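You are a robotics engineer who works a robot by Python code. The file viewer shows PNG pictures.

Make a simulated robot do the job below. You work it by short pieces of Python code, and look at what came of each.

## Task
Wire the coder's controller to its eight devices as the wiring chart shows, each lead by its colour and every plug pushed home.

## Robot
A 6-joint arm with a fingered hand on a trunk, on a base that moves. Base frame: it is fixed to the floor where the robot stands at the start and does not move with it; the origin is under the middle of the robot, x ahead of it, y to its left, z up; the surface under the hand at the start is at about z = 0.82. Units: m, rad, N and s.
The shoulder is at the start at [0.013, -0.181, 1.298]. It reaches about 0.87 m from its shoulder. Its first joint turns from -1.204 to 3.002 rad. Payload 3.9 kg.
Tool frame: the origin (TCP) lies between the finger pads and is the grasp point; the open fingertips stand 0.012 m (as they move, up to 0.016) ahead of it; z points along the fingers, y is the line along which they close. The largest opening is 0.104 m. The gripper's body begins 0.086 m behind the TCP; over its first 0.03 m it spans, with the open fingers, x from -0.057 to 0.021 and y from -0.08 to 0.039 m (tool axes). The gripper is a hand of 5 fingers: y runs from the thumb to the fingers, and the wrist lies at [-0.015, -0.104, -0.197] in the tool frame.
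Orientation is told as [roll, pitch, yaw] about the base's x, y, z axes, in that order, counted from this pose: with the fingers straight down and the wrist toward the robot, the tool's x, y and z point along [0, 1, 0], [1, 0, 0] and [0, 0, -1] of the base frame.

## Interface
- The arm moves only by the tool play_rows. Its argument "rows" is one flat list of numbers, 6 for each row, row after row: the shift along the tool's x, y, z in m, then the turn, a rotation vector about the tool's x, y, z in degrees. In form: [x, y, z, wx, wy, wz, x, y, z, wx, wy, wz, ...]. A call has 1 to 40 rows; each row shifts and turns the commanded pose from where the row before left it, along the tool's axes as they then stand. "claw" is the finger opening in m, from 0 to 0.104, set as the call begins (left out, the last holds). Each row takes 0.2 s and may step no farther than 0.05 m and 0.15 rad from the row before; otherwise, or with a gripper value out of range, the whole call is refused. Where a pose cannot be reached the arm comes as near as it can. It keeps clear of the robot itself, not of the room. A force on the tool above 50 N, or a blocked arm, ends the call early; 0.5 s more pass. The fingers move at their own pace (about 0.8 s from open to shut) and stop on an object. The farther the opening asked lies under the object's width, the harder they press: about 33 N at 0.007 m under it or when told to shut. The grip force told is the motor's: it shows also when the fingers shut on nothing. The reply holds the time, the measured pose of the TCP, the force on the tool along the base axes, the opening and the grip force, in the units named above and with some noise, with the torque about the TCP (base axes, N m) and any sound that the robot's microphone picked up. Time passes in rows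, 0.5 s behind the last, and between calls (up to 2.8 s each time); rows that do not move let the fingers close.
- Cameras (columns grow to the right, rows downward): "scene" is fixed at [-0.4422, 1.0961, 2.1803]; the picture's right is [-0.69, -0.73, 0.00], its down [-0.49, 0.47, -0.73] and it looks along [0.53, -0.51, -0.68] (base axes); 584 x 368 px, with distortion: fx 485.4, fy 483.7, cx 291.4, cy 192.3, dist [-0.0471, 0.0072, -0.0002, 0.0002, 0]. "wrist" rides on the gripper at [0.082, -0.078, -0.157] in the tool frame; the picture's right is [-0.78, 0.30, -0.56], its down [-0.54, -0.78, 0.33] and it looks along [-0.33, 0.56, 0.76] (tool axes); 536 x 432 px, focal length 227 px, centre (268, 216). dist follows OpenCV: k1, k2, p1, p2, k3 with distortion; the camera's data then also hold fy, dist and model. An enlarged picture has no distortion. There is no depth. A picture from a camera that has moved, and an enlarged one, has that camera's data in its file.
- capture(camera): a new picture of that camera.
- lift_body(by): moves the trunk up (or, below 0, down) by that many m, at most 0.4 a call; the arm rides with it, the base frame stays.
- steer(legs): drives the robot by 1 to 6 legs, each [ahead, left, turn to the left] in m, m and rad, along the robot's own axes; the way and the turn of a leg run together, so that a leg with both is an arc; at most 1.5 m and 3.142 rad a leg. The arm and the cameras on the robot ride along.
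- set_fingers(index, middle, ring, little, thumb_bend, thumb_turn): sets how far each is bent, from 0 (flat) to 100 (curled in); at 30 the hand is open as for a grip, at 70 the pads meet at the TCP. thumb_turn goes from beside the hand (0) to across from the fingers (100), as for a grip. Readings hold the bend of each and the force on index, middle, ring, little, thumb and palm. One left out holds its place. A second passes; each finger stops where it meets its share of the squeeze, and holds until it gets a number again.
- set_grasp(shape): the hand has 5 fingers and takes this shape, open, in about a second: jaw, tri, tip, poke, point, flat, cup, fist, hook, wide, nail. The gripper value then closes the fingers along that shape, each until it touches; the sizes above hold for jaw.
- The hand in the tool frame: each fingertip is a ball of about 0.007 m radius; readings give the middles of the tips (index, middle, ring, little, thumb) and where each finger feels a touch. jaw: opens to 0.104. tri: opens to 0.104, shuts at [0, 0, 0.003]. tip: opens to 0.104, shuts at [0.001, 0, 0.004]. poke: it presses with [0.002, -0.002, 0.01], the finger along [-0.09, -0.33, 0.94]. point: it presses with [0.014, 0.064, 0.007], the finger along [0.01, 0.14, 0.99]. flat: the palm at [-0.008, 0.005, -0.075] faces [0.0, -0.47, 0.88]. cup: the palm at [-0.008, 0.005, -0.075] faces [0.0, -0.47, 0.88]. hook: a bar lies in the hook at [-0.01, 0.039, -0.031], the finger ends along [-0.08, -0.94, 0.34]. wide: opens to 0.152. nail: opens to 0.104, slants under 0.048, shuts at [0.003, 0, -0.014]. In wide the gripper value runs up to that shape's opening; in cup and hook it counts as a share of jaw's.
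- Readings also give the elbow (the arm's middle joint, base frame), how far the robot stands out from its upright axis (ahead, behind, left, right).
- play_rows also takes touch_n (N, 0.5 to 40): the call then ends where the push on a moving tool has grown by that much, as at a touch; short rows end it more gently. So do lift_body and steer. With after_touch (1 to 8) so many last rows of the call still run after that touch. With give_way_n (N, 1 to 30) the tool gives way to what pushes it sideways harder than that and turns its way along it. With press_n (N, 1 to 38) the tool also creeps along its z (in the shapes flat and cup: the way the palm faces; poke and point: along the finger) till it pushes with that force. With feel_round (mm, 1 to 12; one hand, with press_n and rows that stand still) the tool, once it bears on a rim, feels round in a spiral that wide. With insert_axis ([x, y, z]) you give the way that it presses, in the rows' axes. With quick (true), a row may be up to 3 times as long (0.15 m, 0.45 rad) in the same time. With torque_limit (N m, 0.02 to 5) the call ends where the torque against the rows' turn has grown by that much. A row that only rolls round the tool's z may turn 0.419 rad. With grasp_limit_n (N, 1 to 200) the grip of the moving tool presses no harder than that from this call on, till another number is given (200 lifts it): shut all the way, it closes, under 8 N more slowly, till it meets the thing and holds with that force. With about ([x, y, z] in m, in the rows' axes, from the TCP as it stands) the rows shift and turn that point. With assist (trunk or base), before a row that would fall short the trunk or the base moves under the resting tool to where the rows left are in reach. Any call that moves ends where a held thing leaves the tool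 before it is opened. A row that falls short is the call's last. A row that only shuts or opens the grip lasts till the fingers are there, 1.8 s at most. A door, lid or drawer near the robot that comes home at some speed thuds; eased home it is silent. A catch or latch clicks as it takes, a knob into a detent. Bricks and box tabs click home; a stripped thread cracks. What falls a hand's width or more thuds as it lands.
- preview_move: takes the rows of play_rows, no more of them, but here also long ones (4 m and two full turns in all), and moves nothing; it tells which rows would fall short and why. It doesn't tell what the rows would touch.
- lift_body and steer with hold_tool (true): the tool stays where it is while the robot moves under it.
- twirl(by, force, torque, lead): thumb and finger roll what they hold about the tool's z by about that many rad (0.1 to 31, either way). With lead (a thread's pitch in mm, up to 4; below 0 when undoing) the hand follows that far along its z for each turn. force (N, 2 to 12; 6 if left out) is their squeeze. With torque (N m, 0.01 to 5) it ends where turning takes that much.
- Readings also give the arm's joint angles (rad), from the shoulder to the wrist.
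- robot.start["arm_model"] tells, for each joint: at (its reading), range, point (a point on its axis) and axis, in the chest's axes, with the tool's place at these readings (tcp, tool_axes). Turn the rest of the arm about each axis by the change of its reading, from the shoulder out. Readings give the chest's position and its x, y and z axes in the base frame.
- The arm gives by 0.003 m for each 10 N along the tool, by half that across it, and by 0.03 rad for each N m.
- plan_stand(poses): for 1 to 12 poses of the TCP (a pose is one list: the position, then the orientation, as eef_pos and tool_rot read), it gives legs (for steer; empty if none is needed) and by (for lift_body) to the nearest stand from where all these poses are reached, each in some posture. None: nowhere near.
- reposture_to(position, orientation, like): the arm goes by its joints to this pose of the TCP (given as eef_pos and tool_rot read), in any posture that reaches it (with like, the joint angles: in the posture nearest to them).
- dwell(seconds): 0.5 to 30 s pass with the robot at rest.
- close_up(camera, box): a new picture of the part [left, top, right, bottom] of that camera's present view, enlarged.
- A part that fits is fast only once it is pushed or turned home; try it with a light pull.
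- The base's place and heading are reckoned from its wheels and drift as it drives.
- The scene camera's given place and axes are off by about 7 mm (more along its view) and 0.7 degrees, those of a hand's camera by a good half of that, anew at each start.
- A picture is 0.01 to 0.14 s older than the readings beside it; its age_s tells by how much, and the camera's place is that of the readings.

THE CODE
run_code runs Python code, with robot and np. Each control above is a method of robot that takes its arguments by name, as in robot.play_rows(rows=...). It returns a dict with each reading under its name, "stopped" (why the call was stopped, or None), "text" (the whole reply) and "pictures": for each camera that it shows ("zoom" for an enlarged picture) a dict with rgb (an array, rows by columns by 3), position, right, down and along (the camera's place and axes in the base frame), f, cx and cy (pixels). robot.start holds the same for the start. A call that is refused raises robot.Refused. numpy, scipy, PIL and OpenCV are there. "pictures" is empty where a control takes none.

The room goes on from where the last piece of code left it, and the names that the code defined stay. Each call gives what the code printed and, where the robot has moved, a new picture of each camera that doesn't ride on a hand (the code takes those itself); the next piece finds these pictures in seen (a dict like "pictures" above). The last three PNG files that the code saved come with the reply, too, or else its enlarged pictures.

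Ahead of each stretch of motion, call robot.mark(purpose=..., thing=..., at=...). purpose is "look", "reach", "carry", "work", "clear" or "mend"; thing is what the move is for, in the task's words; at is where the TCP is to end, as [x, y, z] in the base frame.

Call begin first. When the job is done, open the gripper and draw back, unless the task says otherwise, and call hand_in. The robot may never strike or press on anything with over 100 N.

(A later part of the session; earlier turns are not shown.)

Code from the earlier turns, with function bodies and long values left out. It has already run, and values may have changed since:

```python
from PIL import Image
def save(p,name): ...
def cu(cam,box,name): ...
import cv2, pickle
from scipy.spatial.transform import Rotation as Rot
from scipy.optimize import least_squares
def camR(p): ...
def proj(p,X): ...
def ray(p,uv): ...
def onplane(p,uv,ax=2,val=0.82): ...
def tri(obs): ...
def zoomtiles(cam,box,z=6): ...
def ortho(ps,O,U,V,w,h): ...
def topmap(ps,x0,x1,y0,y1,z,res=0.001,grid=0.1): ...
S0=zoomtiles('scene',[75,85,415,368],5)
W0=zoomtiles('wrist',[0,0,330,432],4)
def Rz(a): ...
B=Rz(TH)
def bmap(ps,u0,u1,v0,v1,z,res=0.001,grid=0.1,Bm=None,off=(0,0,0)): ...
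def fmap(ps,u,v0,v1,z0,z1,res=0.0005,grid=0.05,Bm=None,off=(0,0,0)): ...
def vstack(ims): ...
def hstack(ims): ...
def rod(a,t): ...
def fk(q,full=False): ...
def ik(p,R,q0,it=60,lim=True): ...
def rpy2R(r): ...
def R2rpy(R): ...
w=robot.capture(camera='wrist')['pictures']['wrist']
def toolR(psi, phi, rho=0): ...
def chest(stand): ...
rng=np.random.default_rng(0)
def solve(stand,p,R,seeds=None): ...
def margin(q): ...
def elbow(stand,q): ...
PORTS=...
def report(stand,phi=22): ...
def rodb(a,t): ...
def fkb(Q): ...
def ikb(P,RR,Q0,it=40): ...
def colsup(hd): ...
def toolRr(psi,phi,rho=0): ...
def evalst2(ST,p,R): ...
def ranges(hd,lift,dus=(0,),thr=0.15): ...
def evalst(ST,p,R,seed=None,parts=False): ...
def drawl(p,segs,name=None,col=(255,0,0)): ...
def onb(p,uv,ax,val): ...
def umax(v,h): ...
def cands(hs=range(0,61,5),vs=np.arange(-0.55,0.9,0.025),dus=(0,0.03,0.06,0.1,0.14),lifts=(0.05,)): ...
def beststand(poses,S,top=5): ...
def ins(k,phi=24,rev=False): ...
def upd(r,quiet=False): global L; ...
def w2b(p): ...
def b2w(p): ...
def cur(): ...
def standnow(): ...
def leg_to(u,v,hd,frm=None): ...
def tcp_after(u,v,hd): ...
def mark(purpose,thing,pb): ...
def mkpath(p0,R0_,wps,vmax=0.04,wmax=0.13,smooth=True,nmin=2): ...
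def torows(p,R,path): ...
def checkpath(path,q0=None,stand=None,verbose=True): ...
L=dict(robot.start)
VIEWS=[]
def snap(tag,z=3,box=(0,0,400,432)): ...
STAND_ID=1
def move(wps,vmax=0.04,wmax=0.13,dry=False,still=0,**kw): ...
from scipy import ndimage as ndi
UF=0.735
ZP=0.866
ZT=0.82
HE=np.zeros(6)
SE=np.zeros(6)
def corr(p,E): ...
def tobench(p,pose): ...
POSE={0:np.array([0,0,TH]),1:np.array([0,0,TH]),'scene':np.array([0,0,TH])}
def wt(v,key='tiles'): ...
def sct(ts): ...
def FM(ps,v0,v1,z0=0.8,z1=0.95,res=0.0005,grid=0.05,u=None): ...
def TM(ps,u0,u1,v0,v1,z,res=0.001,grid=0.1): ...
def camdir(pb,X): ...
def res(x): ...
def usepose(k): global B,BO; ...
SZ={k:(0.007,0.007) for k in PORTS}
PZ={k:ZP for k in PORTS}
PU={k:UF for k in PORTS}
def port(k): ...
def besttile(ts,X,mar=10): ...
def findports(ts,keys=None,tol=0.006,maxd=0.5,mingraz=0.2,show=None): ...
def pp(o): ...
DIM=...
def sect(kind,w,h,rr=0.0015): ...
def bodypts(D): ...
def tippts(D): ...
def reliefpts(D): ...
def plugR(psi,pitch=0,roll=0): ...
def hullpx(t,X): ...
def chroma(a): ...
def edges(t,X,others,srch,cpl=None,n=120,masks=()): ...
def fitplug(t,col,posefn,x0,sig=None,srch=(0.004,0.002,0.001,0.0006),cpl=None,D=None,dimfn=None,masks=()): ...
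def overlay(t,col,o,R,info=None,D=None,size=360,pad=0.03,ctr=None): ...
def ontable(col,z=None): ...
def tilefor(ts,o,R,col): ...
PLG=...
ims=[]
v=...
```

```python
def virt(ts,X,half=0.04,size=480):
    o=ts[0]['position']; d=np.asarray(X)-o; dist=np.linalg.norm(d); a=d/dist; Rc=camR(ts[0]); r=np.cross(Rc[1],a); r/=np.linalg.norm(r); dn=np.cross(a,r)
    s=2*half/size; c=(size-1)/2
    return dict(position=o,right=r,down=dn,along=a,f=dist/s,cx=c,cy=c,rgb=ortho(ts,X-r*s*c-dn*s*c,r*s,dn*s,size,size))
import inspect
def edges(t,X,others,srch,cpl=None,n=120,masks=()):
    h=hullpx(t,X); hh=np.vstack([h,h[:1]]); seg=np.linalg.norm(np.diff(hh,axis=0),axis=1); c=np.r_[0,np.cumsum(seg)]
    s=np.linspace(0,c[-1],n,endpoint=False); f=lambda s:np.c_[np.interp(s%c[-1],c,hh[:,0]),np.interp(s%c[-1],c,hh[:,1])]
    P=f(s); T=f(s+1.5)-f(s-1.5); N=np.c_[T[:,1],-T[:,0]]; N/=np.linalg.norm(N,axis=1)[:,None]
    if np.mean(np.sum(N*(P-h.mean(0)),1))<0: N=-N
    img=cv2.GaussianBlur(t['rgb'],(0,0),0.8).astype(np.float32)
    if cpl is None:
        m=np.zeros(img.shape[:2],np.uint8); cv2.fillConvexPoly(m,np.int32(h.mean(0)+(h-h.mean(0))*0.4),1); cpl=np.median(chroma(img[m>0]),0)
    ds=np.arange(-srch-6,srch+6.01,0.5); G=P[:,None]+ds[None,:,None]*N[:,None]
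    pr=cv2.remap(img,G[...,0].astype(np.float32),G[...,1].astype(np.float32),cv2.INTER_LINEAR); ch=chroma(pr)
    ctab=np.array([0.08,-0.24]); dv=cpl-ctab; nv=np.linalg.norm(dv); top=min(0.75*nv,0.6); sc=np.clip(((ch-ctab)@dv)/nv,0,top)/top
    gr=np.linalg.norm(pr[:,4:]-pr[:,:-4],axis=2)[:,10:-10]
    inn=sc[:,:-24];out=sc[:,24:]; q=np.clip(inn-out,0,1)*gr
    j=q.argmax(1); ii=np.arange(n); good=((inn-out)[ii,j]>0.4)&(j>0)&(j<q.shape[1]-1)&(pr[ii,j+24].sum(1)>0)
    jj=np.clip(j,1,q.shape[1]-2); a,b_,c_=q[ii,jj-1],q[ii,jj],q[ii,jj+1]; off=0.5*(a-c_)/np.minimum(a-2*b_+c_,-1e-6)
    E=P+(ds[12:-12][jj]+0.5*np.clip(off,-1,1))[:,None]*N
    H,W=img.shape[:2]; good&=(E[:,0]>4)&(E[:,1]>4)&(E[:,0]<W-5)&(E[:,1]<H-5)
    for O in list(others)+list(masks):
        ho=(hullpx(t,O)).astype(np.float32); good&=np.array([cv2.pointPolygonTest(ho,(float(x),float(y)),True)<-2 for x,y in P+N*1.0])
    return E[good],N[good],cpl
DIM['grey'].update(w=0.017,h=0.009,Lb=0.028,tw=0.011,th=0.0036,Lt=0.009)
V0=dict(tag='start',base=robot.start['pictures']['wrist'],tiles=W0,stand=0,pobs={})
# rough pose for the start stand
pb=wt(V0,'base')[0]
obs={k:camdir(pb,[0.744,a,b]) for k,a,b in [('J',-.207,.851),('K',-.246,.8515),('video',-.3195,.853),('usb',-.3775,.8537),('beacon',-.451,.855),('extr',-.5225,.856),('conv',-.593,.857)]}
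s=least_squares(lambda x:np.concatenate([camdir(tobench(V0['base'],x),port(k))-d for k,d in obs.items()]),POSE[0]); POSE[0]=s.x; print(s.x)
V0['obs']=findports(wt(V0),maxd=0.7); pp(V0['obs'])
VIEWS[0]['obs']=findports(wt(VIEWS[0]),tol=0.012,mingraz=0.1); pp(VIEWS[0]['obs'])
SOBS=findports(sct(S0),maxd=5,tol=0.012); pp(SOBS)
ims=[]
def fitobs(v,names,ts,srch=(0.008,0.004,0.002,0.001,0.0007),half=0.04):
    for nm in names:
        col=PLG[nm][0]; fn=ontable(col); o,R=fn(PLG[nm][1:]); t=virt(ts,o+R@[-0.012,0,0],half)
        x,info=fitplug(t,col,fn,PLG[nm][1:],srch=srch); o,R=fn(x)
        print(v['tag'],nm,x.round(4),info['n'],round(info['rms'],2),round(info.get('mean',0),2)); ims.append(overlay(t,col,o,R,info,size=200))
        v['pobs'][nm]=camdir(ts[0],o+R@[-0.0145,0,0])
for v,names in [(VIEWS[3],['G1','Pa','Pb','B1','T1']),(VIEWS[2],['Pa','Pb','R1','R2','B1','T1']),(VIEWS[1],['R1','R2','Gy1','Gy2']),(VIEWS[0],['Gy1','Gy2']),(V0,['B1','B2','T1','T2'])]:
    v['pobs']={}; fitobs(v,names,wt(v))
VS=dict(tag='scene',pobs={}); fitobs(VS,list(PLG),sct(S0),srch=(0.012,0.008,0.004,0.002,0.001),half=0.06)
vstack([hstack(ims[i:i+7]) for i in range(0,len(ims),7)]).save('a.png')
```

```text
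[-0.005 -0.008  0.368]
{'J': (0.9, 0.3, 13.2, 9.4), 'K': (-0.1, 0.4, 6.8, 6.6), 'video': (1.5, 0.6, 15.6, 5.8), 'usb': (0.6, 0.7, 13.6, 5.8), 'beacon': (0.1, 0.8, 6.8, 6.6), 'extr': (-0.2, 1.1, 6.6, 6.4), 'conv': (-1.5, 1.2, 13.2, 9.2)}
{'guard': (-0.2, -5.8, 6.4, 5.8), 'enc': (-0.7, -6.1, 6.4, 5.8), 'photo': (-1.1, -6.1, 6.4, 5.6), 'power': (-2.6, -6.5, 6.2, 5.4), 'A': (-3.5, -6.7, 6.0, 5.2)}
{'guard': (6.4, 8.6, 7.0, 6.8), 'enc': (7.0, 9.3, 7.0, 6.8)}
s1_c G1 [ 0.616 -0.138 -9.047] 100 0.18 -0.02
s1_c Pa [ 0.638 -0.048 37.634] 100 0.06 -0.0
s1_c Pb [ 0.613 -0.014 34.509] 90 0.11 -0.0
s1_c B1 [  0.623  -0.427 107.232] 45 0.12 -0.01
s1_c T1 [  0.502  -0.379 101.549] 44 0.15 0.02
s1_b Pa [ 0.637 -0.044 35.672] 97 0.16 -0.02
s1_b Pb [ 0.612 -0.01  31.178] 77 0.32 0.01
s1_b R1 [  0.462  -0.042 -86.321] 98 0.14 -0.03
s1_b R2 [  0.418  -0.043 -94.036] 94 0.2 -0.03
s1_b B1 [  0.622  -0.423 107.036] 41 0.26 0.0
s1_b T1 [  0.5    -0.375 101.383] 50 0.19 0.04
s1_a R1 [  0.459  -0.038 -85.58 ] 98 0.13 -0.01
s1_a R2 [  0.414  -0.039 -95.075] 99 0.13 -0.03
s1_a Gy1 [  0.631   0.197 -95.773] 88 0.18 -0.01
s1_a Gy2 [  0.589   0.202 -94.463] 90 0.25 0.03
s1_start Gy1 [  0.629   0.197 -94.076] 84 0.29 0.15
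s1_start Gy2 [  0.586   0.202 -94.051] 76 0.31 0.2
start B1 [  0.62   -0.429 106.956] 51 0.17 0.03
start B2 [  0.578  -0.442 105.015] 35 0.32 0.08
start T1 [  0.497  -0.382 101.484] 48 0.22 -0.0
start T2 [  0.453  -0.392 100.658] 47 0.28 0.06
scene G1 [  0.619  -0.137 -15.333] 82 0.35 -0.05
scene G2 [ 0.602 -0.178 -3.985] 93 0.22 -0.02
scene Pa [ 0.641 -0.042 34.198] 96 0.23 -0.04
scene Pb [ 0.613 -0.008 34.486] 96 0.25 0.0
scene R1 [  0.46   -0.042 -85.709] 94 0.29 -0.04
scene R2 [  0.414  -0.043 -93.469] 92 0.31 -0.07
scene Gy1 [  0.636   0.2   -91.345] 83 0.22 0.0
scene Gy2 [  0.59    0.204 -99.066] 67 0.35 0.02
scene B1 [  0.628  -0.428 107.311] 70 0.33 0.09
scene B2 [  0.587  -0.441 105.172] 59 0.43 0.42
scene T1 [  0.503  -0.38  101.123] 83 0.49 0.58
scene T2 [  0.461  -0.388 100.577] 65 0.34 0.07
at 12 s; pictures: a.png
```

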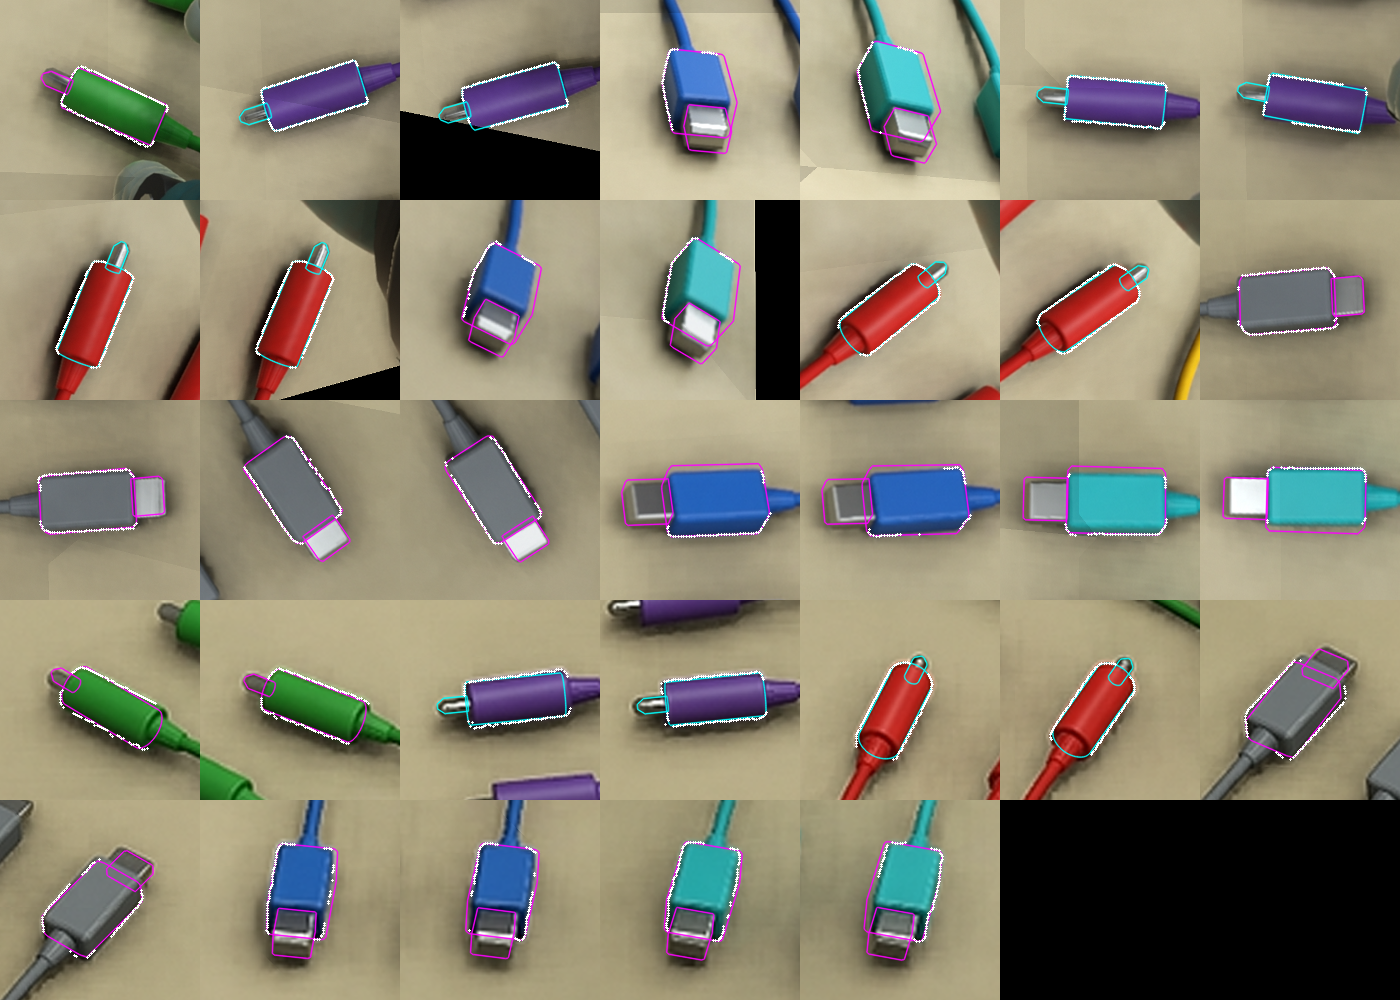

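```python
def fitdims(col,items,keys=('w','h','Lb')):
    # items: list of (tile, x0); refine dims by alternating
    D=dict(DIM[col]); xs=[np.array(x,float) for t,x in items]
    for s in (0.003,0.002,0.001,0.001):
        EN=[]
        for (t,_),x in zip(items,xs):
            o,R=ontable(col)(x); pxm=t['f']/np.linalg.norm(o-t['position'])
            EN.append(edges(t,bodypts(D)@R.T+o,[tippts(D)@R.T+o,reliefpts(D)@R.T+o],max(2,round(s*pxm)))[:2]+(pxm,))
        def res(y):
            Dd=dict(D); Dd.update(zip(keys,y[:len(keys)])); r=[]
            if Dd['kind']=='round': Dd['h']=Dd['w']
            for i,((t,_),(E,N,pxm)) in enumerate(zip(items,EN)):
                o,R=ontable(col)(y[len(keys)+3*i:][:3]); r.append(((proj(t,bodypts(Dd)@R.T+o)@N.T).max(0)-(E*N).sum(1))/pxm/0.0002)
            return np.concatenate(r)
        so=least_squares(res,np.r_[[D[k] for k in keys],np.concatenate(xs)],loss='soft_l1',x_scale='jac'); D.update(zip(keys,so.x[:len(keys)])); xs=list(so.x[len(keys):].reshape(-1,3))
        if D['kind']=='round': D['h']=D['w']
    return D
def it(v,nm):
    col=PLG[nm][0]; ts=wt(v); x=PLG[nm][1:]; t=virt(ts,ontable(col)(x)[0]); x,_=fitplug(t,col,ontable(col),x,srch=(0.008,0.004,0.002)); return t,x
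for col,items,keys in [('blue',[(V0,'B1'),(V0,'B2'),(VIEWS[3],'B1'),(VIEWS[2],'B1')],('w','h','Lb')),('teal',[(V0,'T1'),(V0,'T2'),(VIEWS[3],'T1'),(VIEWS[2],'T1')],('w','h','Lb')),('grey',[(VIEWS[1],'Gy1'),(VIEWS[1],'Gy2'),(VIEWS[0],'Gy1'),(VIEWS[0],'Gy2')],('w','h','Lb')),('purple',[(VIEWS[3],'Pa'),(VIEWS[2],'Pa'),(VIEWS[2],'Pb')],('w','Lb'))]:
    print(col,fitdims(col,[it(*a) for a in items],keys))
SOBS=findports(sct(S0),keys=['guard','enc'],maxd=5,tol=0.012)
Image.fromarray(VIEWS[3]['base']['rgb'][:8,:8]).save('a.png')
```

```text
blue {'kind': 'box', 'w': np.float64(0.01614416638306549), 'h': np.float64(0.01311160661926424), 'Lb': np.float64(0.029045848336929112), 'tw': 0.0115, 'th': 0.008, 'Lt': 0.013}
teal {'kind': 'box', 'w': np.float64(0.0160509346126071), 'h': np.float64(0.01333496897080256), 'Lb': np.float64(0.028938441550996473), 'tw': 0.0115, 'th': 0.008, 'Lt': 0.013}
grey {'kind': 'box', 'w': np.float64(0.016233154662393456), 'h': np.float64(0.012613165989046025), 'Lb': np.float64(0.02874003878241751), 'tw': 0.011, 'th': 0.0036, 'Lt': 0.009}
purple {'kind': 'round', 'w': np.float64(0.013194640995735193), 'h': np.float64(0.013194640995735193), 'Lb': np.float64(0.029130011677144147), 'tw': 0.0046, 'th': 0.0046, 'Lt': 0.009}
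at 12 s; pictures: a.png
```

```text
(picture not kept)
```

```python
for c in ('blue','teal'): DIM[c].update(w=0.016,h=0.013,Lb=0.029,tw=0.0112,th=0.0072,Lt=0.011)
DIM['grey'].update(w=0.016,h=0.013,Lb=0.029,tw=0.0112,th=0.0036,Lt=0.009)
DIM['black'].update(w=0.019,h=0.013,Lb=0.029,tw=0.0132,th=0.0036,Lt=0.008)
ims=[]
import io,contextlib
with contextlib.redirect_stdout(io.StringIO()):
    for v,names in [(VIEWS[3],['G1','Pa','Pb','B1','T1']),(VIEWS[2],['Pa','Pb','R1','R2','B1','T1']),(VIEWS[1],['R1','R2','Gy1','Gy2']),(VIEWS[0],['Gy1','Gy2']),(V0,['B1','B2','T1','T2'])]:
        v['pobs']={}; fitobs(v,names,wt(v))
    fitobs(VS,list(PLG),sct(S0),srch=(0.012,0.008,0.004,0.002,0.001),half=0.06)
# scene socket observations by a shifted search
pb=sct(S0)[0]
man=dict(guard=(.741,.4042,.864),enc=(.741,.3342,.865),photo=(.741,.2645,.866),power=(.741,.1958,.867),data=(.741,.144,.8675),A=(.741,.0772,.8685),E=(.741,-.0694,.870),K=(.744,-.2572,.867),video=(.744,-.327,.868),beacon=(.744,-.4532,.869),conv=(.744,-.5905,.871))
VS['obs']={k:(camdir(pb,X),None,2.0) for k,X in man.items()}; VS['base']=S0[0]; VS['stand']='scene'
CT=list('ABCDEFGHJK'); OT=[k for k in PORTS if k not in CT]
def bundle(views,useScene=True,verbose=True,extra=None):
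    global HE,SE,ZP,ZT
    stands=sorted({v['stand'] for v in views}); pn=list(PLG)
    x0=np.r_[HE,SE,ZP,ZT,(PORTS['A']-PORTS['K'])/9,[PORTS[k] for k in OT],np.concatenate([POSE[s] for s in stands]),np.array([PLG[n][1:3] for n in pn]).ravel(),np.zeros(6*len(views))]
    def unpack(x):
        he,se,zp,zt,pitch=x[:6],x[6:12],x[12],x[13],x[14]; P={k:np.array([UF,0.077-i*pitch,zp]) for i,k in enumerate(CT)}
        P.update({k:np.array([UF,x[15+i],zp]) for i,k in enumerate(OT)}); n=15+len(OT)
        po={s:x[n+3*i:n+3*i+3] for i,s in enumerate(stands)}; n+=3*len(stands)
        pl={k:x[n+2*i:n+2*i+2] for i,k in enumerate(pn)}; n+=2*len(pn)
        return he,se,zp,zt,P,po,pl,x[n:].reshape(-1,6)
    a0={k:np.radians(PLG[k][3]) for k in pn}
    def res(x,rep=False):
        he,se,zp,zt,P,po,pl,nz=unpack(x); r=[he[:3]/0.007,he[3:]/0.004,se[:3]/0.012,se[3:]/0.008,[(zt-0.82)/0.005],(nz[:,:3]/0.001).ravel(),(nz[:,3:]/0.0003).ravel(),(x[15:15+len(OT)]-x0[15:15+len(OT)])/0.01]
        r.append(np.concatenate([(pl[k]-PLG[k][1:3])/0.05 for k in pn]))
        for i,v in enumerate(views+([VS] if useScene else [])):
            pb=tobench(corr(v['base'],se),POSE['scene']) if v is VS else tobench(corr(corr(v['base'],he),nz[i]),po[v['stand']])
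            Rc=camR(pb);o=pb['position']; e=[];e2=[]
            for k,ob in v.get('obs',{}).items():
                c=Rc@(P[k]-o); d=np.linalg.norm(c); er=(c/d-ob[0])*d; e.append(er); r.append(er/(0.0005 if v is VS else 0.0001+0.0004*d))
            for k,ob in v.get('pobs',{}).items():
                c=Rc@(np.r_[pl[k]-0.0145*np.array([np.cos(a0[k]),np.sin(a0[k])]),zt+0.0065]-o); d=np.linalg.norm(c); er=(c/d-ob)*d; e2.append(er); r.append(er/(0.0007 if v is VS else 0.0002+0.0006*d))
            if rep: print(v['tag'],'ports',np.round(np.linalg.norm(e,axis=1)*1000,1) if e else '','plugs',np.round(np.linalg.norm(e2,axis=1)*1000,1) if e2 else '',np.round(nz[i]*1000,1) if v is not VS else '')
        if extra: r.append(extra(he,zp,zt,po))
        return np.concatenate(r)
    so=least_squares(res,x0,loss='soft_l1',f_scale=2,x_scale='jac')
    he,se,zp,zt,P,po,pl,nz=unpack(so.x); sd=np.sqrt(np.diag(np.linalg.pinv(so.jac.T@so.jac)))
    if verbose: res(so.x,True)
    print('HE',(he*1000).round(1),'+-',(sd[:6]*1000).round(1));print('SE',(se*1000).round(1)); print('zp,zt,pitch',so.x[12:15].round(5)*1000,sd[12:15]*1000); print({k:round(P[k][1],4) for k in OT}); print(po)
    HE,SE,ZP,ZT=he.copy(),se.copy(),zp,zt
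    for k in P: PORTS[k]=P[k][1];PZ[k]=zp
    for s in po: POSE[s]=po[s].copy()
    for k in pl: PLG[k][1:3]=list(pl[k])
    usepose(STAND_ID)
bundle([V0]+VIEWS)
vstack([hstack(ims[i:i+11]) for i in range(0,len(ims),11)]).resize((1540,420)).save('a.png')
```

```text
start ports [0.1 0.1 0.  0.  0.1 0.1 0. ] plugs [0.2 0.1 0.2 0.2] [-0.5 -0.1 -0.3 -0.1  0.   0.1]
s1_start ports [0.  0.  0.1 0.  0.1] plugs [0.2 0.1] [ 0.1 -0.3  0.  -0.1  0.   0. ]
s1_a ports [0.1 0.  0.  0.  0.  0.  0.1 0.1 0.1 0.1 0.1 0.  0.1 0.1] plugs [0.2 0.2 0.2 0.3] [ 1.2  0.1 -0.7  0.1 -0.2 -0.4]
s1_b ports [0.  0.  0.1 0.1 0.  0.  0.  0.  0.  0. ] plugs [0.1 0.1 0.  0.  0.3 0.2] [ 0.1  0.4  0.8  0.2 -0.2  0.2]
s1_c ports [0.1 0.  0.  0.1 0.  0.  0.1 0.1 0.1] plugs [0.2 0.1 0.  0.2 0.1] [-1.  -0.   0.2 -0.1  0.3 -0. ]
scene ports [0.2 0.1 0.  0.2 0.2 0.3 0.2 0.1 0.1 0.3 0.1] plugs [0.9 0.  0.7 0.5 0.5 0.5 0.7 0.8 0.3 0.2 0.3 0.4] 
HE [-6.2  2.5 -1.7  5.2 -4.3 -4.2] +- [1.5 1.9 2.6 0.9 1.1 2.6]
SE [  0.4  10.9   1.3 -15.1   2.1  -1. ]
zp,zt,pitch [869.04 819.1   37.1 ] [2.915 2.951 0.087]
{'guard': np.float64(0.4062), 'enc': np.float64(0.3359), 'photo': np.float64(0.2657), 'power': np.float64(0.1966), 'data': np.float64(0.1445), 'video': np.float64(-0.3277), 'usb': np.float64(-0.3839), 'beacon': np.float64(-0.4561), 'extr': np.float64(-0.5263), 'conv': np.float64(-0.5965)}
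{0: array([-0.002, -0.01 ,  0.37 ]), 1: array([ 0.005, -0.013,  0.388])}
at 12 s; pictures: a.png
```

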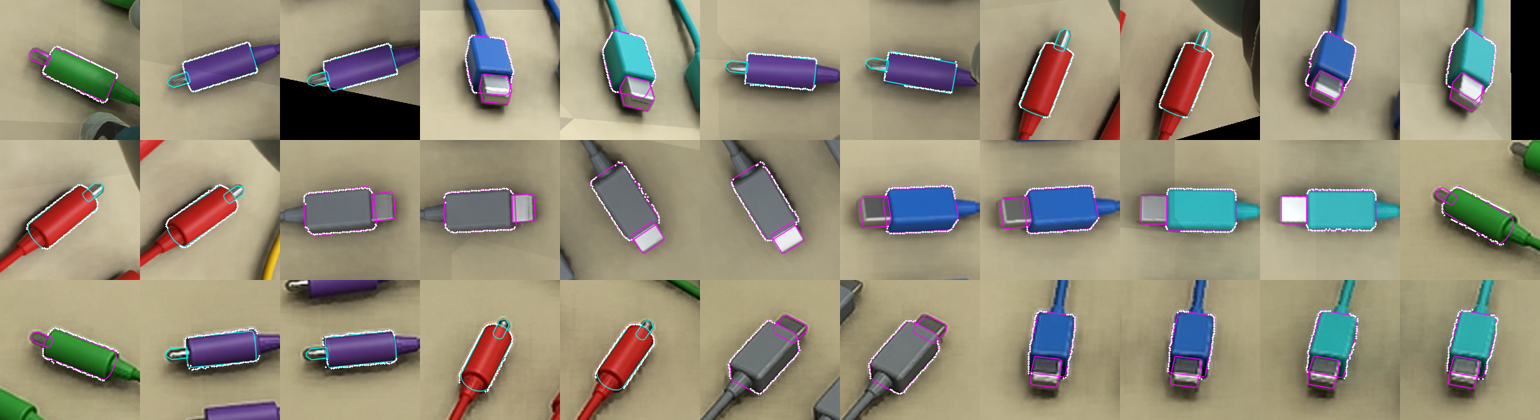

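```python
mounts=[]
for v in VIEWS:
    Rt=rpy2R(v['L']['tool_rot']); mounts.append(np.r_[Rt.T@(v['base']['position']-v['L']['eef_pos']),Rot.from_matrix(camR(v['base'])@Rt).as_rotvec()])
print(np.round(np.array(mounts)*1000,2))
v=VIEWS[3]; ts=wt(v); p,R=cur(); tips=np.array(L['fingertips'])
def sphere(c,r=0.007):
    a=rng.normal(size=(600,3)); return c+r*a/np.linalg.norm(a,axis=1)[:,None]
t=virt(ts,p,0.05,800); im=t['rgb'].copy()
for k in (0,4):
    cv2.polylines(im,[np.int32(hullpx(t,sphere(p+R@tips[k])))],True,(255,0,0),1)
Image.fromarray(im).save('a.png')
fn=ontable('green'); t=virt(ts,fn(PLG['G1'][1:])[0]); x,info=fitplug(t,'green',fn,PLG['G1'][1:]); print(x.round(4),info['rms'],p,standnow())
```

```text
[[   83.72   -78.13  -155.68   673.04  -674.59 -2505.23]
 [   81.72   -78.93  -153.79   674.71  -675.34 -2507.17]
 [   83.     -80.31  -155.39   673.47  -671.04 -2505.72]
 [   80.35   -78.34  -155.73   671.2   -671.53 -2505.62]]
[  0.612  -0.138 -10.301] 0.11183984126573279 [ 0.58  -0.127  0.869] [ 0.04  0.35 21.76  0.05]
at 12 s; pictures: a.png
```

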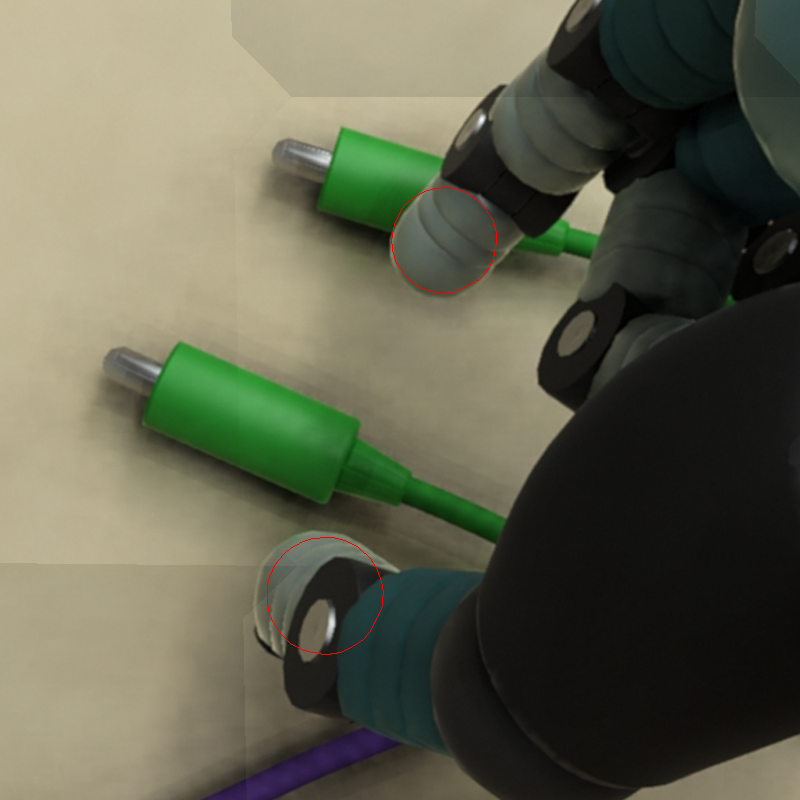

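```python
for v in VIEWS[1:]:
    P=np.array([v['base']['position']]+[t['position'] for t in v['tiles']]); print(np.round((P-P[-1])[[0,1,2,3,5,8,12]]*1000,1).tolist())
    print([np.round(Rot.from_matrix(camR(t)@camR(v['tiles'][-1]).T).magnitude()*1000,1) for t in [v['base']]+v['tiles'][:8]])
r=robot.capture(camera='wrist'); print(r['text'],r['taken'],r['pictures']['wrist']['position']-VIEWS[3]['tiles'][-1]['position'])
print(robot.preview_move(rows=[0,0,0,0,0,0]))
Image.new('RGB',(8,8)).save('a.png')
```

```text
[[0.0, 0.0, 0.0], [0.0, 0.0, 0.0], [0.0, 0.0, 0.0], [0.0, 0.0, 0.0], [0.0, 0.0, 0.0], [0.0, 0.0, 0.0], [0.0, 0.0, 0.0]]
[np.float64(0.0), np.float64(0.0), np.float64(0.0), np.float64(0.0), np.float64(0.0), np.float64(0.0), np.float64(0.0), np.float64(0.0), np.float64(0.0)]
[[0.0, 0.0, 0.0], [0.0, 0.0, 0.0], [0.0, 0.0, 0.0], [0.0, 0.0, 0.0], [0.0, 0.0, 0.0], [0.0, 0.0, 0.0], [0.0, 0.0, 0.0]]
[np.float64(0.0), np.float64(0.0), np.float64(0.0), np.float64(0.0), np.float64(0.0), np.float64(0.0), np.float64(0.0), np.float64(0.0), np.float64(0.0)]
[[0.0, 0.0, 0.0], [0.0, 0.0, 0.0], [0.0, 0.0, 0.0], [0.0, 0.0, 0.0], [0.0, 0.0, 0.0], [0.0, 0.0, 0.0], [0.0, 0.0, 0.0]]
[np.float64(0.0), np.float64(0.0), np.float64(0.0), np.float64(0.0), np.float64(0.0), np.float64(0.0), np.float64(0.0), np.float64(0.0), np.float64(0.0)]
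taken  [0. 0. 0.]
{'stopped': None, 'text': 'every row is in reach\nfingertips at the last pose, as now bent (base frame): [[0.596, 0.064, 0.866], [0.561, 0.085, 0.909], [0.543, 0.084, 0.909], [0.53, 0.081, 0.911], [0.584, 0.114, 0.867]]', 'every row is in reach': '', 'fingertips at the last pose, as now bent (base frame)': [[0.596, 0.064, 0.866], [0.561, 0.085, 0.909], [0.543, 0.084, 0.909], [0.53, 0.081, 0.911], [0.584, 0.114, 0.867]], 'pictures': {}}
at 12 s; pictures: scene, a.png
```

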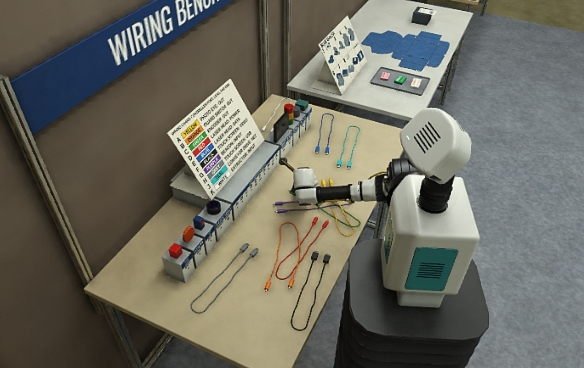

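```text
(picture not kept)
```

```python
ms=[]
for cam,rd in [(robot.start['pictures']['wrist'],robot.start),(w,dict(eef_pos=[0.5936,-0.3087,1.066],tool_rot=[0.002,0.002,-0.003]))]:
    Rt=rpy2R(rd['tool_rot']); ms.append(np.r_[Rt.T@(cam['position']-rd['eef_pos']),Rot.from_matrix(camR(cam)@Rt).as_rotvec()])
print(np.array(ms)*1000); MP=np.mean(ms,0)[:3]; MRm=Rot.from_rotvec(np.mean(ms,0)[3:]).as_matrix()
def toolfrom(cam):
    Rt=camR(cam).T@MRm; return np.asarray(cam['position'])-Rt@MP,Rt
def settle():
    global TW,CAM
    CAM=robot.capture(camera='wrist')['pictures']['wrist']; TW=toolfrom(CAM)
def cur(): return w2b(TW[0]),B.T@TW[1]
KNOWN=('time_s','eef_pos','tool_rot','force','ft_torque','gripper_width','grasp_force','shape','bend','finger forces','fingertips','joint angles','elbow','trunk travel left (down, up)','robot x, y, heading','stands out','chest position','chest axes',"joints allow a turn about the tool's z of")
def upd(r,quiet=False):
    global L
    L=r; settle()
    if not quiet:
        p,R=cur(); print('t',r['time_s'],'stop',r['stopped'],'tcp',np.round(p*1000,1),'rd-cam',np.round((w2b(r['eef_pos'])-p)*1000,1),'F',np.round(B.T@r['force'],1),'w',r['gripper_width'],'g',r['grasp_force'],'ff',r['finger forces'][0],r['finger forces'][4])
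        ex=[l for l in r['text'].split('\n') if l.split(':')[0] not in KNOWN]
        if ex: print('   ',ex)
    return r
settle()
TM_=np.array([-0.0005,-0.0004,0.0035])
def grasppose(x,phi=24,rev=False,back=0.017,dz=0.0):
    R=toolRr(x[2],phi) if rev else toolR(x[2],phi); a=plugR(x[2])[:,0]
    g=np.array([x[0],x[1],ZT+0.0072+dz])-back*a
    return g-R@TM_,R
PLG['G1'][1:]=list(x)
pg,Rg=grasppose(x)
move([(pg+[0,0,0.02],Rg),(pg+[0,0,0.008],Rg)],claw=0.028,vmax=0.02)
move([(pg+[0,0,-0.006],Rg)],vmax=0.002,touch_n=2.0)
p,R=cur(); print('tips z',[(p+R@np.array(L['fingertips'][k]))[2] for k in (0,4)],L['fingertips'],L['finger forces'])
def look(X,half=0.04,z=6):
    pb=tobench(corr(CAM,HE),POSE[STAND_ID]); c=proj(pb,X); w_,h_=536/z,432/z
    l=float(np.clip(c[0]-w_/2,0,536-w_)); t_=float(np.clip(c[1]-h_/2,0,432-h_))
    q=robot.close_up(camera='wrist',box=[l,t_,l+w_,t_+h_])['pictures']['zoom']; return tobench(corr(q,HE),POSE[STAND_ID])
save(look(p,z=5),'a.png')
```

```text
[[   82.679   -78.003  -155.757   672.566  -674.896 -2504.205]
 [   82.579   -78.059  -155.779   671.918  -675.47  -2505.051]]
t 13.5 stop None tcp [ 594.1 -134.5  839.6] rd-cam [ 2.1 -2.1 -0.2] F [-0.5  0.3 -0.9] w 0.0279 g 0.0 ff 0.0 0.0
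    miss mm [-0.2  0.4  1.9] deg [ 0.12 -0.08 -0.15]
t 15.2 stop stopped in row 6: the force on the tool changed by as much as was asked; the commanded pose now lies on the row's line, as far along as the tool got tcp [ 594.6 -133.6  831.2] rd-cam [ 1.  -1.5  1.4] F [-0.6  0.1  0.7] w 0.0284 g 0.0 ff 0.0 0.1
    ["stopped in row 6: the force on the tool changed by as much as was asked; the commanded pose now lies on the row's line, as far along as the tool got"]
    miss mm [0.3 1.2 7.5] deg [ 0.19 -0.22 -0.09]
tips z [np.float64(0.827907098597028), np.float64(0.8284316005612886)] [[-0.0006, 0.0215, 0.0033], [-0.0085, -0.0038, -0.0465], [-0.0246, -0.007, -0.0564], [-0.0361, -0.0083, -0.062], [-0.0004, -0.0216, 0.003]] [0.0, 0.0, 0.0, 0.1, 0.1, 0.0]
at 15 s; pictures: scene, a.png
```

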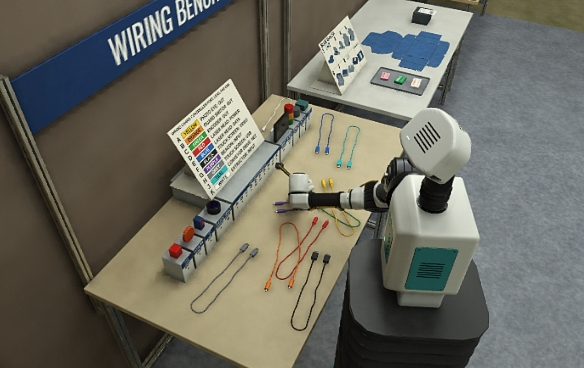

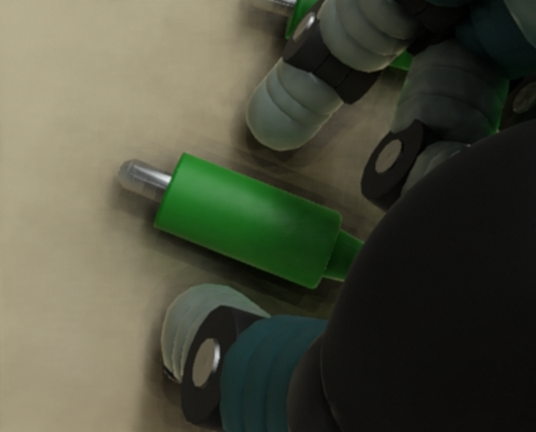

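```python
def fitnow(col,x0,fn=None,**kw):
    fn=ontable(col) if fn is None else fn; o,R=fn(x0); t=look(o+R@[-0.01,0,0]); t=virt([t],o+R@[-0.01,0,0],0.035,420)
    p,Rt=cur(); tp=np.array(L['fingertips'])
    x,info=fitplug(t,col,fn,x0,masks=[sphere(p+Rt@tp[0],0.0085),sphere(p+Rt@tp[4],0.0095)],**kw); o,R=fn(x)
    print('fit',np.round(x,4),'n',info['n'],'rms %.2f'%info['rms']); return x,overlay(t,col,o,R,info,size=420)
x1,im1=fitnow('green',x)
x1b,_=fitnow('green',np.r_[x1,ZT+0.0065],fn=lambda x:(np.array([x[0],x[1],x[3]]),plugR(x[2])))
r=upd(robot.play_rows(rows=[0.]*6,claw=0.0)); print(r['fingertips'],r['finger forces'],r['bend'])
x2,im2=fitnow('green',x1)
hstack([im1,im2]).save('a.png')
```

```text
fit [  0.612  -0.137 -11.024] n 69 rms 0.18
fit [  0.612  -0.135 -11.326   0.832] n 94 rms 0.20
t 17.6 stop None tcp [ 593.4 -133.6  833. ] rd-cam [ 1.7 -1.6  0.1] F [ 1.1 -0.2  1.8] w 0.007 g 33.0 ff 28.3 29.3
    ['mean force: [0.02, 0.17, 0.62]', 'touch: [[0.001, 0.0068, 0.0048], -, -, -, [-0.0003, -0.0053, 0.0032]]']
[[0.0009, 0.0101, 0.0045], [-0.0071, -0.0023, -0.0576], [-0.0251, -0.006, -0.0654], [-0.0377, -0.006, -0.0698], [0.0, -0.0103, 0.0017]] [28.3, 0.1, 0.0, 0.1, 29.3, 0.0] [68.0, 100.0, 100.0, 100.0, 66.0, 100.0]
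fit [ 0.611 -0.137 -4.652] n 29 rms 0.27
at 18 s; pictures: scene, a.png
```

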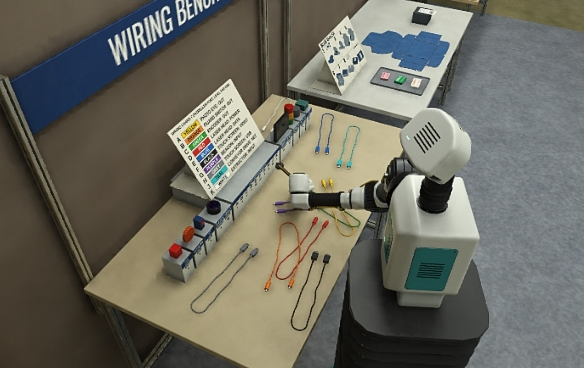

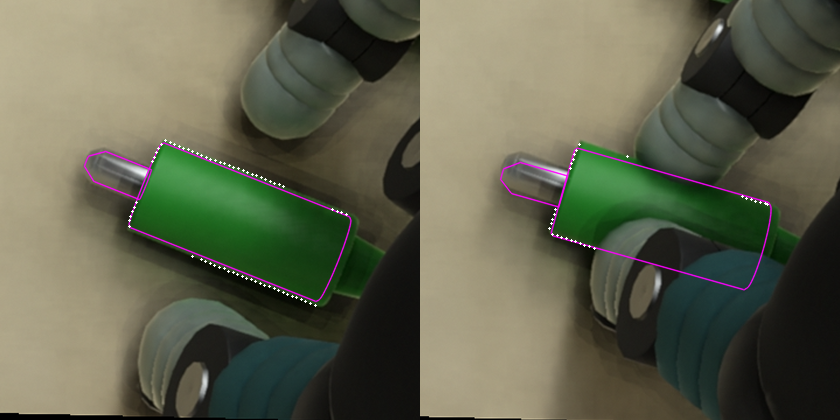

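```python
for col,items,keys in [('blue',[(V0,'B1'),(V0,'B2'),(VIEWS[3],'B1'),(VIEWS[2],'B1')],('w','h','Lb')),('grey',[(VIEWS[1],'Gy1'),(VIEWS[1],'Gy2'),(VIEWS[0],'Gy1'),(VIEWS[0],'Gy2')],('w','h','Lb')),('purple',[(VIEWS[3],'Pa'),(VIEWS[2],'Pa'),(VIEWS[2],'Pb')],('w','Lb')),('green',[(VIEWS[3],'G1')],('w','Lb')),('red',[(VIEWS[1],'R1'),(VIEWS[2],'R1')],('w','Lb'))]:
    D=fitdims(col,[it(*a) for a in items],keys); print(col,{k:round(D[k]*1000,2) for k in ('w','h','Lb')})
p,R=cur(); t=look(p); tv=virt([t],p,0.035,840); save(tv,'a.png')
HOLD0=dict(t=t,tool=cur(),x=x1)
```

```text
blue {'w': np.float64(16.33), 'h': np.float64(13.79), 'Lb': np.float64(29.32)}
grey {'w': np.float64(15.95), 'h': np.float64(14.43), 'Lb': np.float64(28.86)}
purple {'w': np.float64(13.52), 'h': np.float64(13.52), 'Lb': np.float64(30.03)}
green {'w': np.float64(13.65), 'h': np.float64(13.65), 'Lb': np.float64(30.31)}
red {'w': np.float64(13.8), 'h': np.float64(13.8), 'Lb': np.float64(29.88)}
at 18 s; pictures: a.png
```

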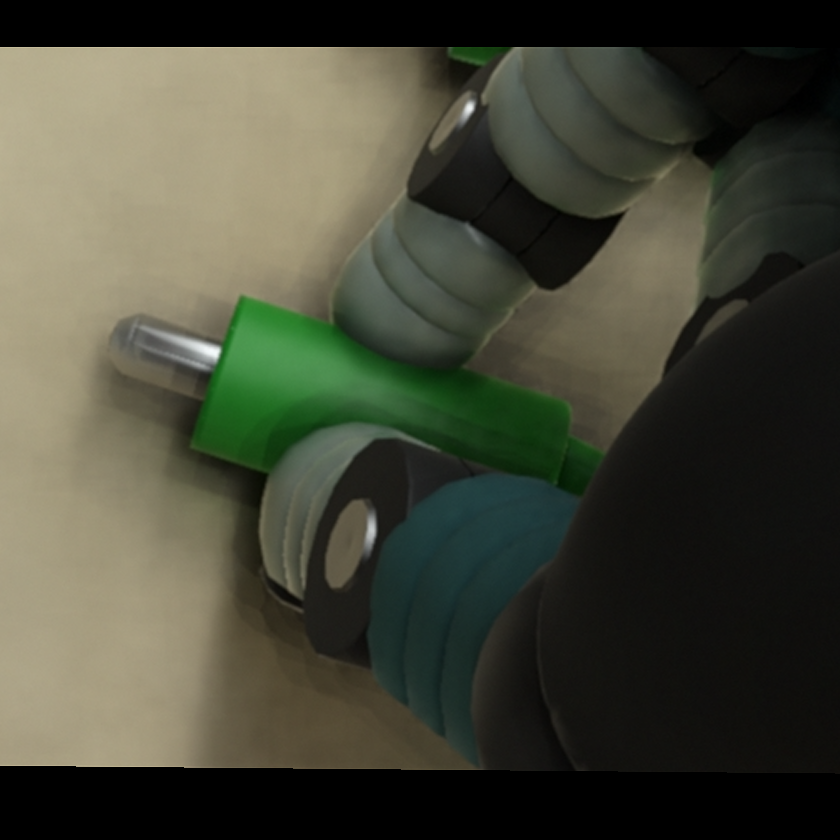

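```python
for c in DIM:
    DIM[c]['Lb']=0.030
    if DIM[c]['kind']=='round': DIM[c].update(w=0.0137,h=0.0137,tw=0.0048,th=0.0048,Lt=0.009)
    else: DIM[c]['h']=0.0139
DIM['blue']['w']=DIM['teal']['w']=DIM['grey']['w']=0.016
def ontable(col,z=None):
    return lambda x:(np.array([x[0],x[1],(ZT+0.0065) if z is None else z]),plugR(x[2]))
bundle([V0]+VIEWS,verbose=False,extra=lambda he,zp,zt,po:np.array([(zt+0.0065-0.8273)/0.0008]))
v=VIEWS[3]; ts=wt(v); pw_,Rw_=toolfrom(v['base']); p=w2b(pw_);R=B.T@Rw_; tips=np.array(v['L']['fingertips'])
t=virt(ts,p,0.04,500); im=t['rgb'].copy()
for k in (0,4): cv2.polylines(im,[np.int32(hullpx(t,sphere(p+R@tips[k])))],True,(255,0,0),1)
def tipedges(t,X,others,srch,n=50):
    h=hullpx(t,X); hh=np.vstack([h,h[:1]]); c=np.r_[0,np.cumsum(np.linalg.norm(np.diff(hh,axis=0),axis=1))]
    s=np.linspace(0,c[-1],n,endpoint=False); f=lambda s:np.c_[np.interp(s%c[-1],c,hh[:,0]),np.interp(s%c[-1],c,hh[:,1])]
    P=f(s); T=f(s+1.5)-f(s-1.5); N=np.c_[T[:,1],-T[:,0]]; N/=np.linalg.norm(N,axis=1)[:,None]
    if np.mean(np.sum(N*(P-h.mean(0)),1))<0: N=-N
    img=cv2.GaussianBlur(t['rgb'],(0,0),0.8).astype(np.float32); ds=np.arange(-srch-1,srch+1.01,0.5); G=P[:,None]+ds[None,:,None]*N[:,None]
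    pr=cv2.remap(img,G[...,0].astype(np.float32),G[...,1].astype(np.float32),cv2.INTER_LINEAR)
    q=np.linalg.norm(pr[:,4:]-pr[:,:-4],axis=2); j=q.argmax(1); good=(q.max(1)>9)&(j>0)&(j<q.shape[1]-1); E=P+ds[2:-2][j][:,None]*N
    for O in others:
        ho=hullpx(t,O).astype(np.float32); good&=np.array([cv2.pointPolygonTest(ho,(float(x),float(y)),True)<-3 for x,y in P])
    return E[good],N[good]
def fitplug(t,col,posefn,x0,sig=None,srch=(0.004,0.002,0.001,0.0006),cpl=None,masks=(),usetip=True,xprior=None,**kw):
    D=DIM[col]; x=np.array(x0,float); xp=np.array(x0 if xprior is None else xprior,float)
    def pts(x,fn):
        o,R=posefn(x); return fn(D)@R.T+o
    pxm=t['f']/np.linalg.norm(posefn(x)[0]-t['position'])
    for s in srch:
        sp=max(2.,round(s*pxm))
        E,N,cpl=edges(t,pts(x,bodypts),[pts(x,tippts),pts(x,reliefpts)],sp,cpl,masks=masks)
        if len(E)<10: return x,dict(n=len(E),rms=9,E=E,cpl=cpl)
        E2,N2=tipedges(t,pts(x,tippts),[pts(x,bodypts)]+list(masks),sp) if usetip and s<0.0012 else (np.zeros((0,2)),np.zeros((0,2)))
        def res(x):
            r=((proj(t,pts(x,bodypts))@N.T).max(0)-(E*N).sum(1))/pxm/0.0002
            if len(E2): r=np.r_[r,((proj(t,pts(x,tippts))@N2.T).max(0)-(E2*N2).sum(1))/pxm/0.0004]
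            return r if sig is None else np.r_[r,np.repeat((x-xp)/np.array(sig)/3,30)]
        so=least_squares(res,x,loss='soft_l1' if s>0.0009 else 'cauchy',x_scale='jac'); x=so.x
    r=so.fun[:len(E)]
    return x,dict(n=len(E),rms=float(np.sqrt(np.mean(np.minimum(r*r,9)))*0.2),E=np.vstack([E,E2]),cpl=cpl,mean=float(np.median(r)*0.2))
def fingermasks():
    p,R=cur(); tp=np.array(L['fingertips']); th=tp[4]
    return [sphere(p+R@tp[0],0.0075),np.vstack([sphere(p+R@th,0.009),sphere(p+R@(th+[0,-0.008,-0.02]),0.012),sphere(p+R@(th+[0,-0.014,-0.045]),0.013)]),np.vstack([sphere(p+R@[0,-0.03,-0.055],0.016),sphere(p+R@[0,-0.04,-0.09],0.021)])]
def handfn(Rn):
    # x: grip point in tool frame (3), yaw, pitch, roll (deg) relative to nominal plug axes Rn (in tool frame); shoulder is x[0] ahead along the axis
    p,R=cur(); mid=np.array(L['fingertips'])[[0,4]].mean(0)
    def fn(x):
        Rp=Rn@plugR(x[3],x[4],x[5]); return p+R@(mid+Rp@np.array([x[0],x[1],x[2]])),R@Rp
    return fn,mid
def fithand(col,x0=None,sig=(0.004,0.0007,0.001,3,5,2),srch=(0.003,0.002,0.001,0.001,0.0006),xprior=None):
    fn,mid=handfn(H['Rn']); x0=H['x'] if x0 is None else x0; o,R=fn(x0); t=virt([look(o+R@[-0.01,0,0])],o+R@[-0.01,0,0],0.035,420)
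    x,info=fitplug(t,col,fn,x0,sig=sig,srch=srch,masks=fingermasks(),xprior=xprior); o,Rp=fn(x); p,Rt=cur()
    H.update(x=x,o=Rt.T@(o-p),R=Rt.T@Rp,col=col)
    print('in hand: ahead,left,up mm',(x[:3]*1000).round(1),'yaw,pitch,roll',x[3:].round(1),'n',info['n'],'rms %.2f'%info['rms'],'shoulder',(o*1000).round(1))
    return overlay(t,col,o,Rp,info,size=420)
H=dict(Rn=Rg.T@plugR(x[2]),x=np.array([0.017,0,-0.0015,0,0,0]))
hstack([Image.fromarray(im),fithand('green')]).save('a.png')
```

```text
HE [-6.   2.2 -2.3  5.6 -4.8 -5.6] +- [1.4 1.8 2.2 0.6 0.8 0.8]
SE [  0.4  11.    1.3 -15.4   1.1  -1.6]
zp,zt,pitch [870.54 820.66  37.1 ] [0.858 0.778 0.078]
{'guard': np.float64(0.4061), 'enc': np.float64(0.3359), 'photo': np.float64(0.2657), 'power': np.float64(0.1966), 'data': np.float64(0.1445), 'video': np.float64(-0.3276), 'usb': np.float64(-0.3838), 'beacon': np.float64(-0.456), 'extr': np.float64(-0.5262), 'conv': np.float64(-0.5964)}
{0: array([-0.003, -0.01 ,  0.37 ]), 1: array([ 0.005, -0.014,  0.389])}
in hand: ahead,left,up mm [15.8 -0.4 -1.7] yaw,pitch,roll [ 3.4  1.1 -0.2] n 44 rms 0.09 shoulder [ 610.9 -136.3  829.1]
at 18 s; pictures: a.png
```

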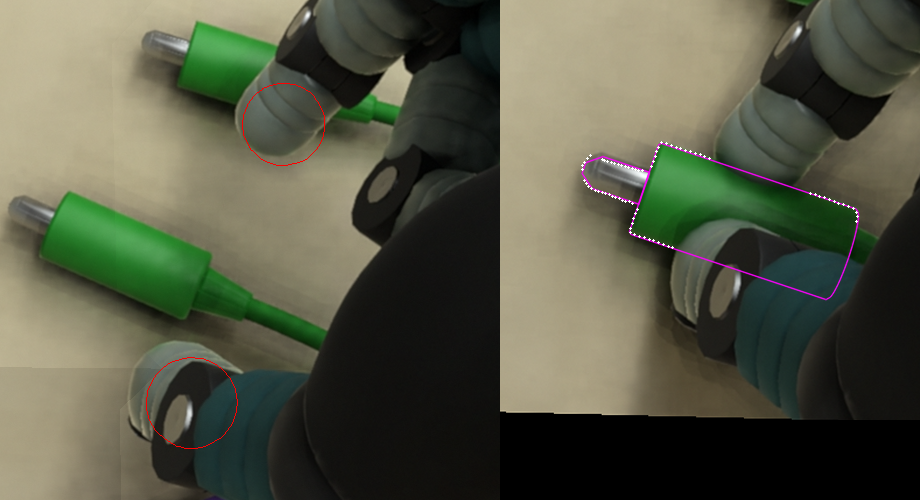

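```python
def toolfor(o,Rp):
    # tool pose that puts the held plug's shoulder at o with axes Rp
    Rt=Rp@H['R'].T; return np.asarray(o)-Rt@H['o'],Rt
def nomins(k,gap,dz=0,phi=24,rev=False):
    R=toolRr(0,phi) if rev else toolR(0,phi); return port(k)+[-gap-0.018,0,dz+0.004],R
def pickstand(poses,S=None,thr=0.25,top=4,frm=None,wrot=0.006):
    s=standnow() if frm is None else frm
    S=cands(lifts=(s[3],)) if S is None else S
    ms=np.array([evalst2(S,p,R)[0] for p,R in poses]); m=ms.min(0)
    cost=np.hypot(S[:,0]-s[0],S[:,1]-s[1])+wrot*np.abs(S[:,2]-s[2])+2.0*np.maximum(0,thr-m)+0.15*np.maximum(0,0.5-m)+10*(m<0.05)
    o=np.argsort(cost)[:top]
    for j in o: print(S[j].round(3),ms[:,j].round(2),cost[j].round(2))
    return S[o[0]]
S=cands(hs=range(15,56,5),vs=np.arange(0.35,0.8,0.025))
st2=pickstand([nomins('enc',0),nomins('enc',0.095,0.02)],S)
def before(p,R,st):
    s=standnow(); Rr=Rz(np.radians(s[2]-st[2])); return Rr@(np.asarray(p)-[st[0],st[1],0])+[s[0],s[1],0],Rr@R
pp_,Rp_=before(*nomins('enc',0.095,0.02),st2); print(pp_)
Image.new('RGB',(8,8)).save('a.png')
```

```text
[-0.018  0.45  40.     0.05 ] [0.35 0.28] 0.26
[-0.028  0.4   45.     0.05 ] [0.27 0.29] 0.26
[-0.009  0.425 45.     0.05 ] [0.48 0.26] 0.27
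[ 0.001  0.5   35.     0.05 ] [0.42 0.27] 0.27
[0.613 0.041 0.895]
at 18 s; pictures: a.png
```

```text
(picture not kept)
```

```python
st2=np.array([-0.008,0.5,36,0.05])
pp_,Rp_=before(*nomins('enc',0.10,0.025),st2); print(pp_)
p,R=cur(); mark('carry','green lead plug to encoder OUT',nomins('enc',0)[0])
move([(p+[0,0.005,0.045],R),(pp_,Rp_)],vmax=0.025)
im1=fithand('green')
def drive(st,**kw):
    global STAND_ID
    r=upd(robot.steer(legs=[leg_to(*st[:3])],**kw)); POSE[STAND_ID+1]=POSE[STAND_ID].copy(); STAND_ID+=1; print('   stand',standnow().round(3)); return r
drive(st2)
im2=fithand('green')
v=snap('s2_a',4,box=(0,0,330,432))
hstack([im1,im2,Image.fromarray(v['base']['rgb'])]).save('a.png')
FM(wt(v),-0.1,0.48).save('b.png')
```

```text
[0.606 0.037 0.9  ]
t 19.4 stop stopped in row 7: the held thing left the tool; the commanded pose is now the measured one tcp [598.4 -77.5 884.2] rd-cam [ 1.3 -2.8  0.6] F [0.7 0.7 0.4] w 0.0001 g 22.4 ff 0.0 0.0
    ['stopped in row 7: the held thing left the tool; the commanded pose is now the measured one']
    miss mm [  -7.4 -114.5  -15.3] deg [0.11 0.13 2.74]
in hand: ahead,left,up mm [16.8  0.6 -2.3] yaw,pitch,roll [ 3.4  1.1 -0.1] n 9 rms 9.00 shoulder [613.4 -78.5 882. ]
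t 21.5 stop None tcp [639.6 224.3 884.5] rd-cam [ 1.1 -1.6 -0.5] F [-0.2 -0.   0.4] w 0.0001 g 32.9 ff 0.1 0.0
   stand [-0.01   0.498 36.101  0.05 ]
in hand: ahead,left,up mm [16.8  0.6 -2.3] yaw,pitch,roll [ 3.4  1.1 -0.1] n 7 rms 9.00 shoulder [654.4 229.4 881.6]
at 23 s; pictures: scene, a.png, b.png
```

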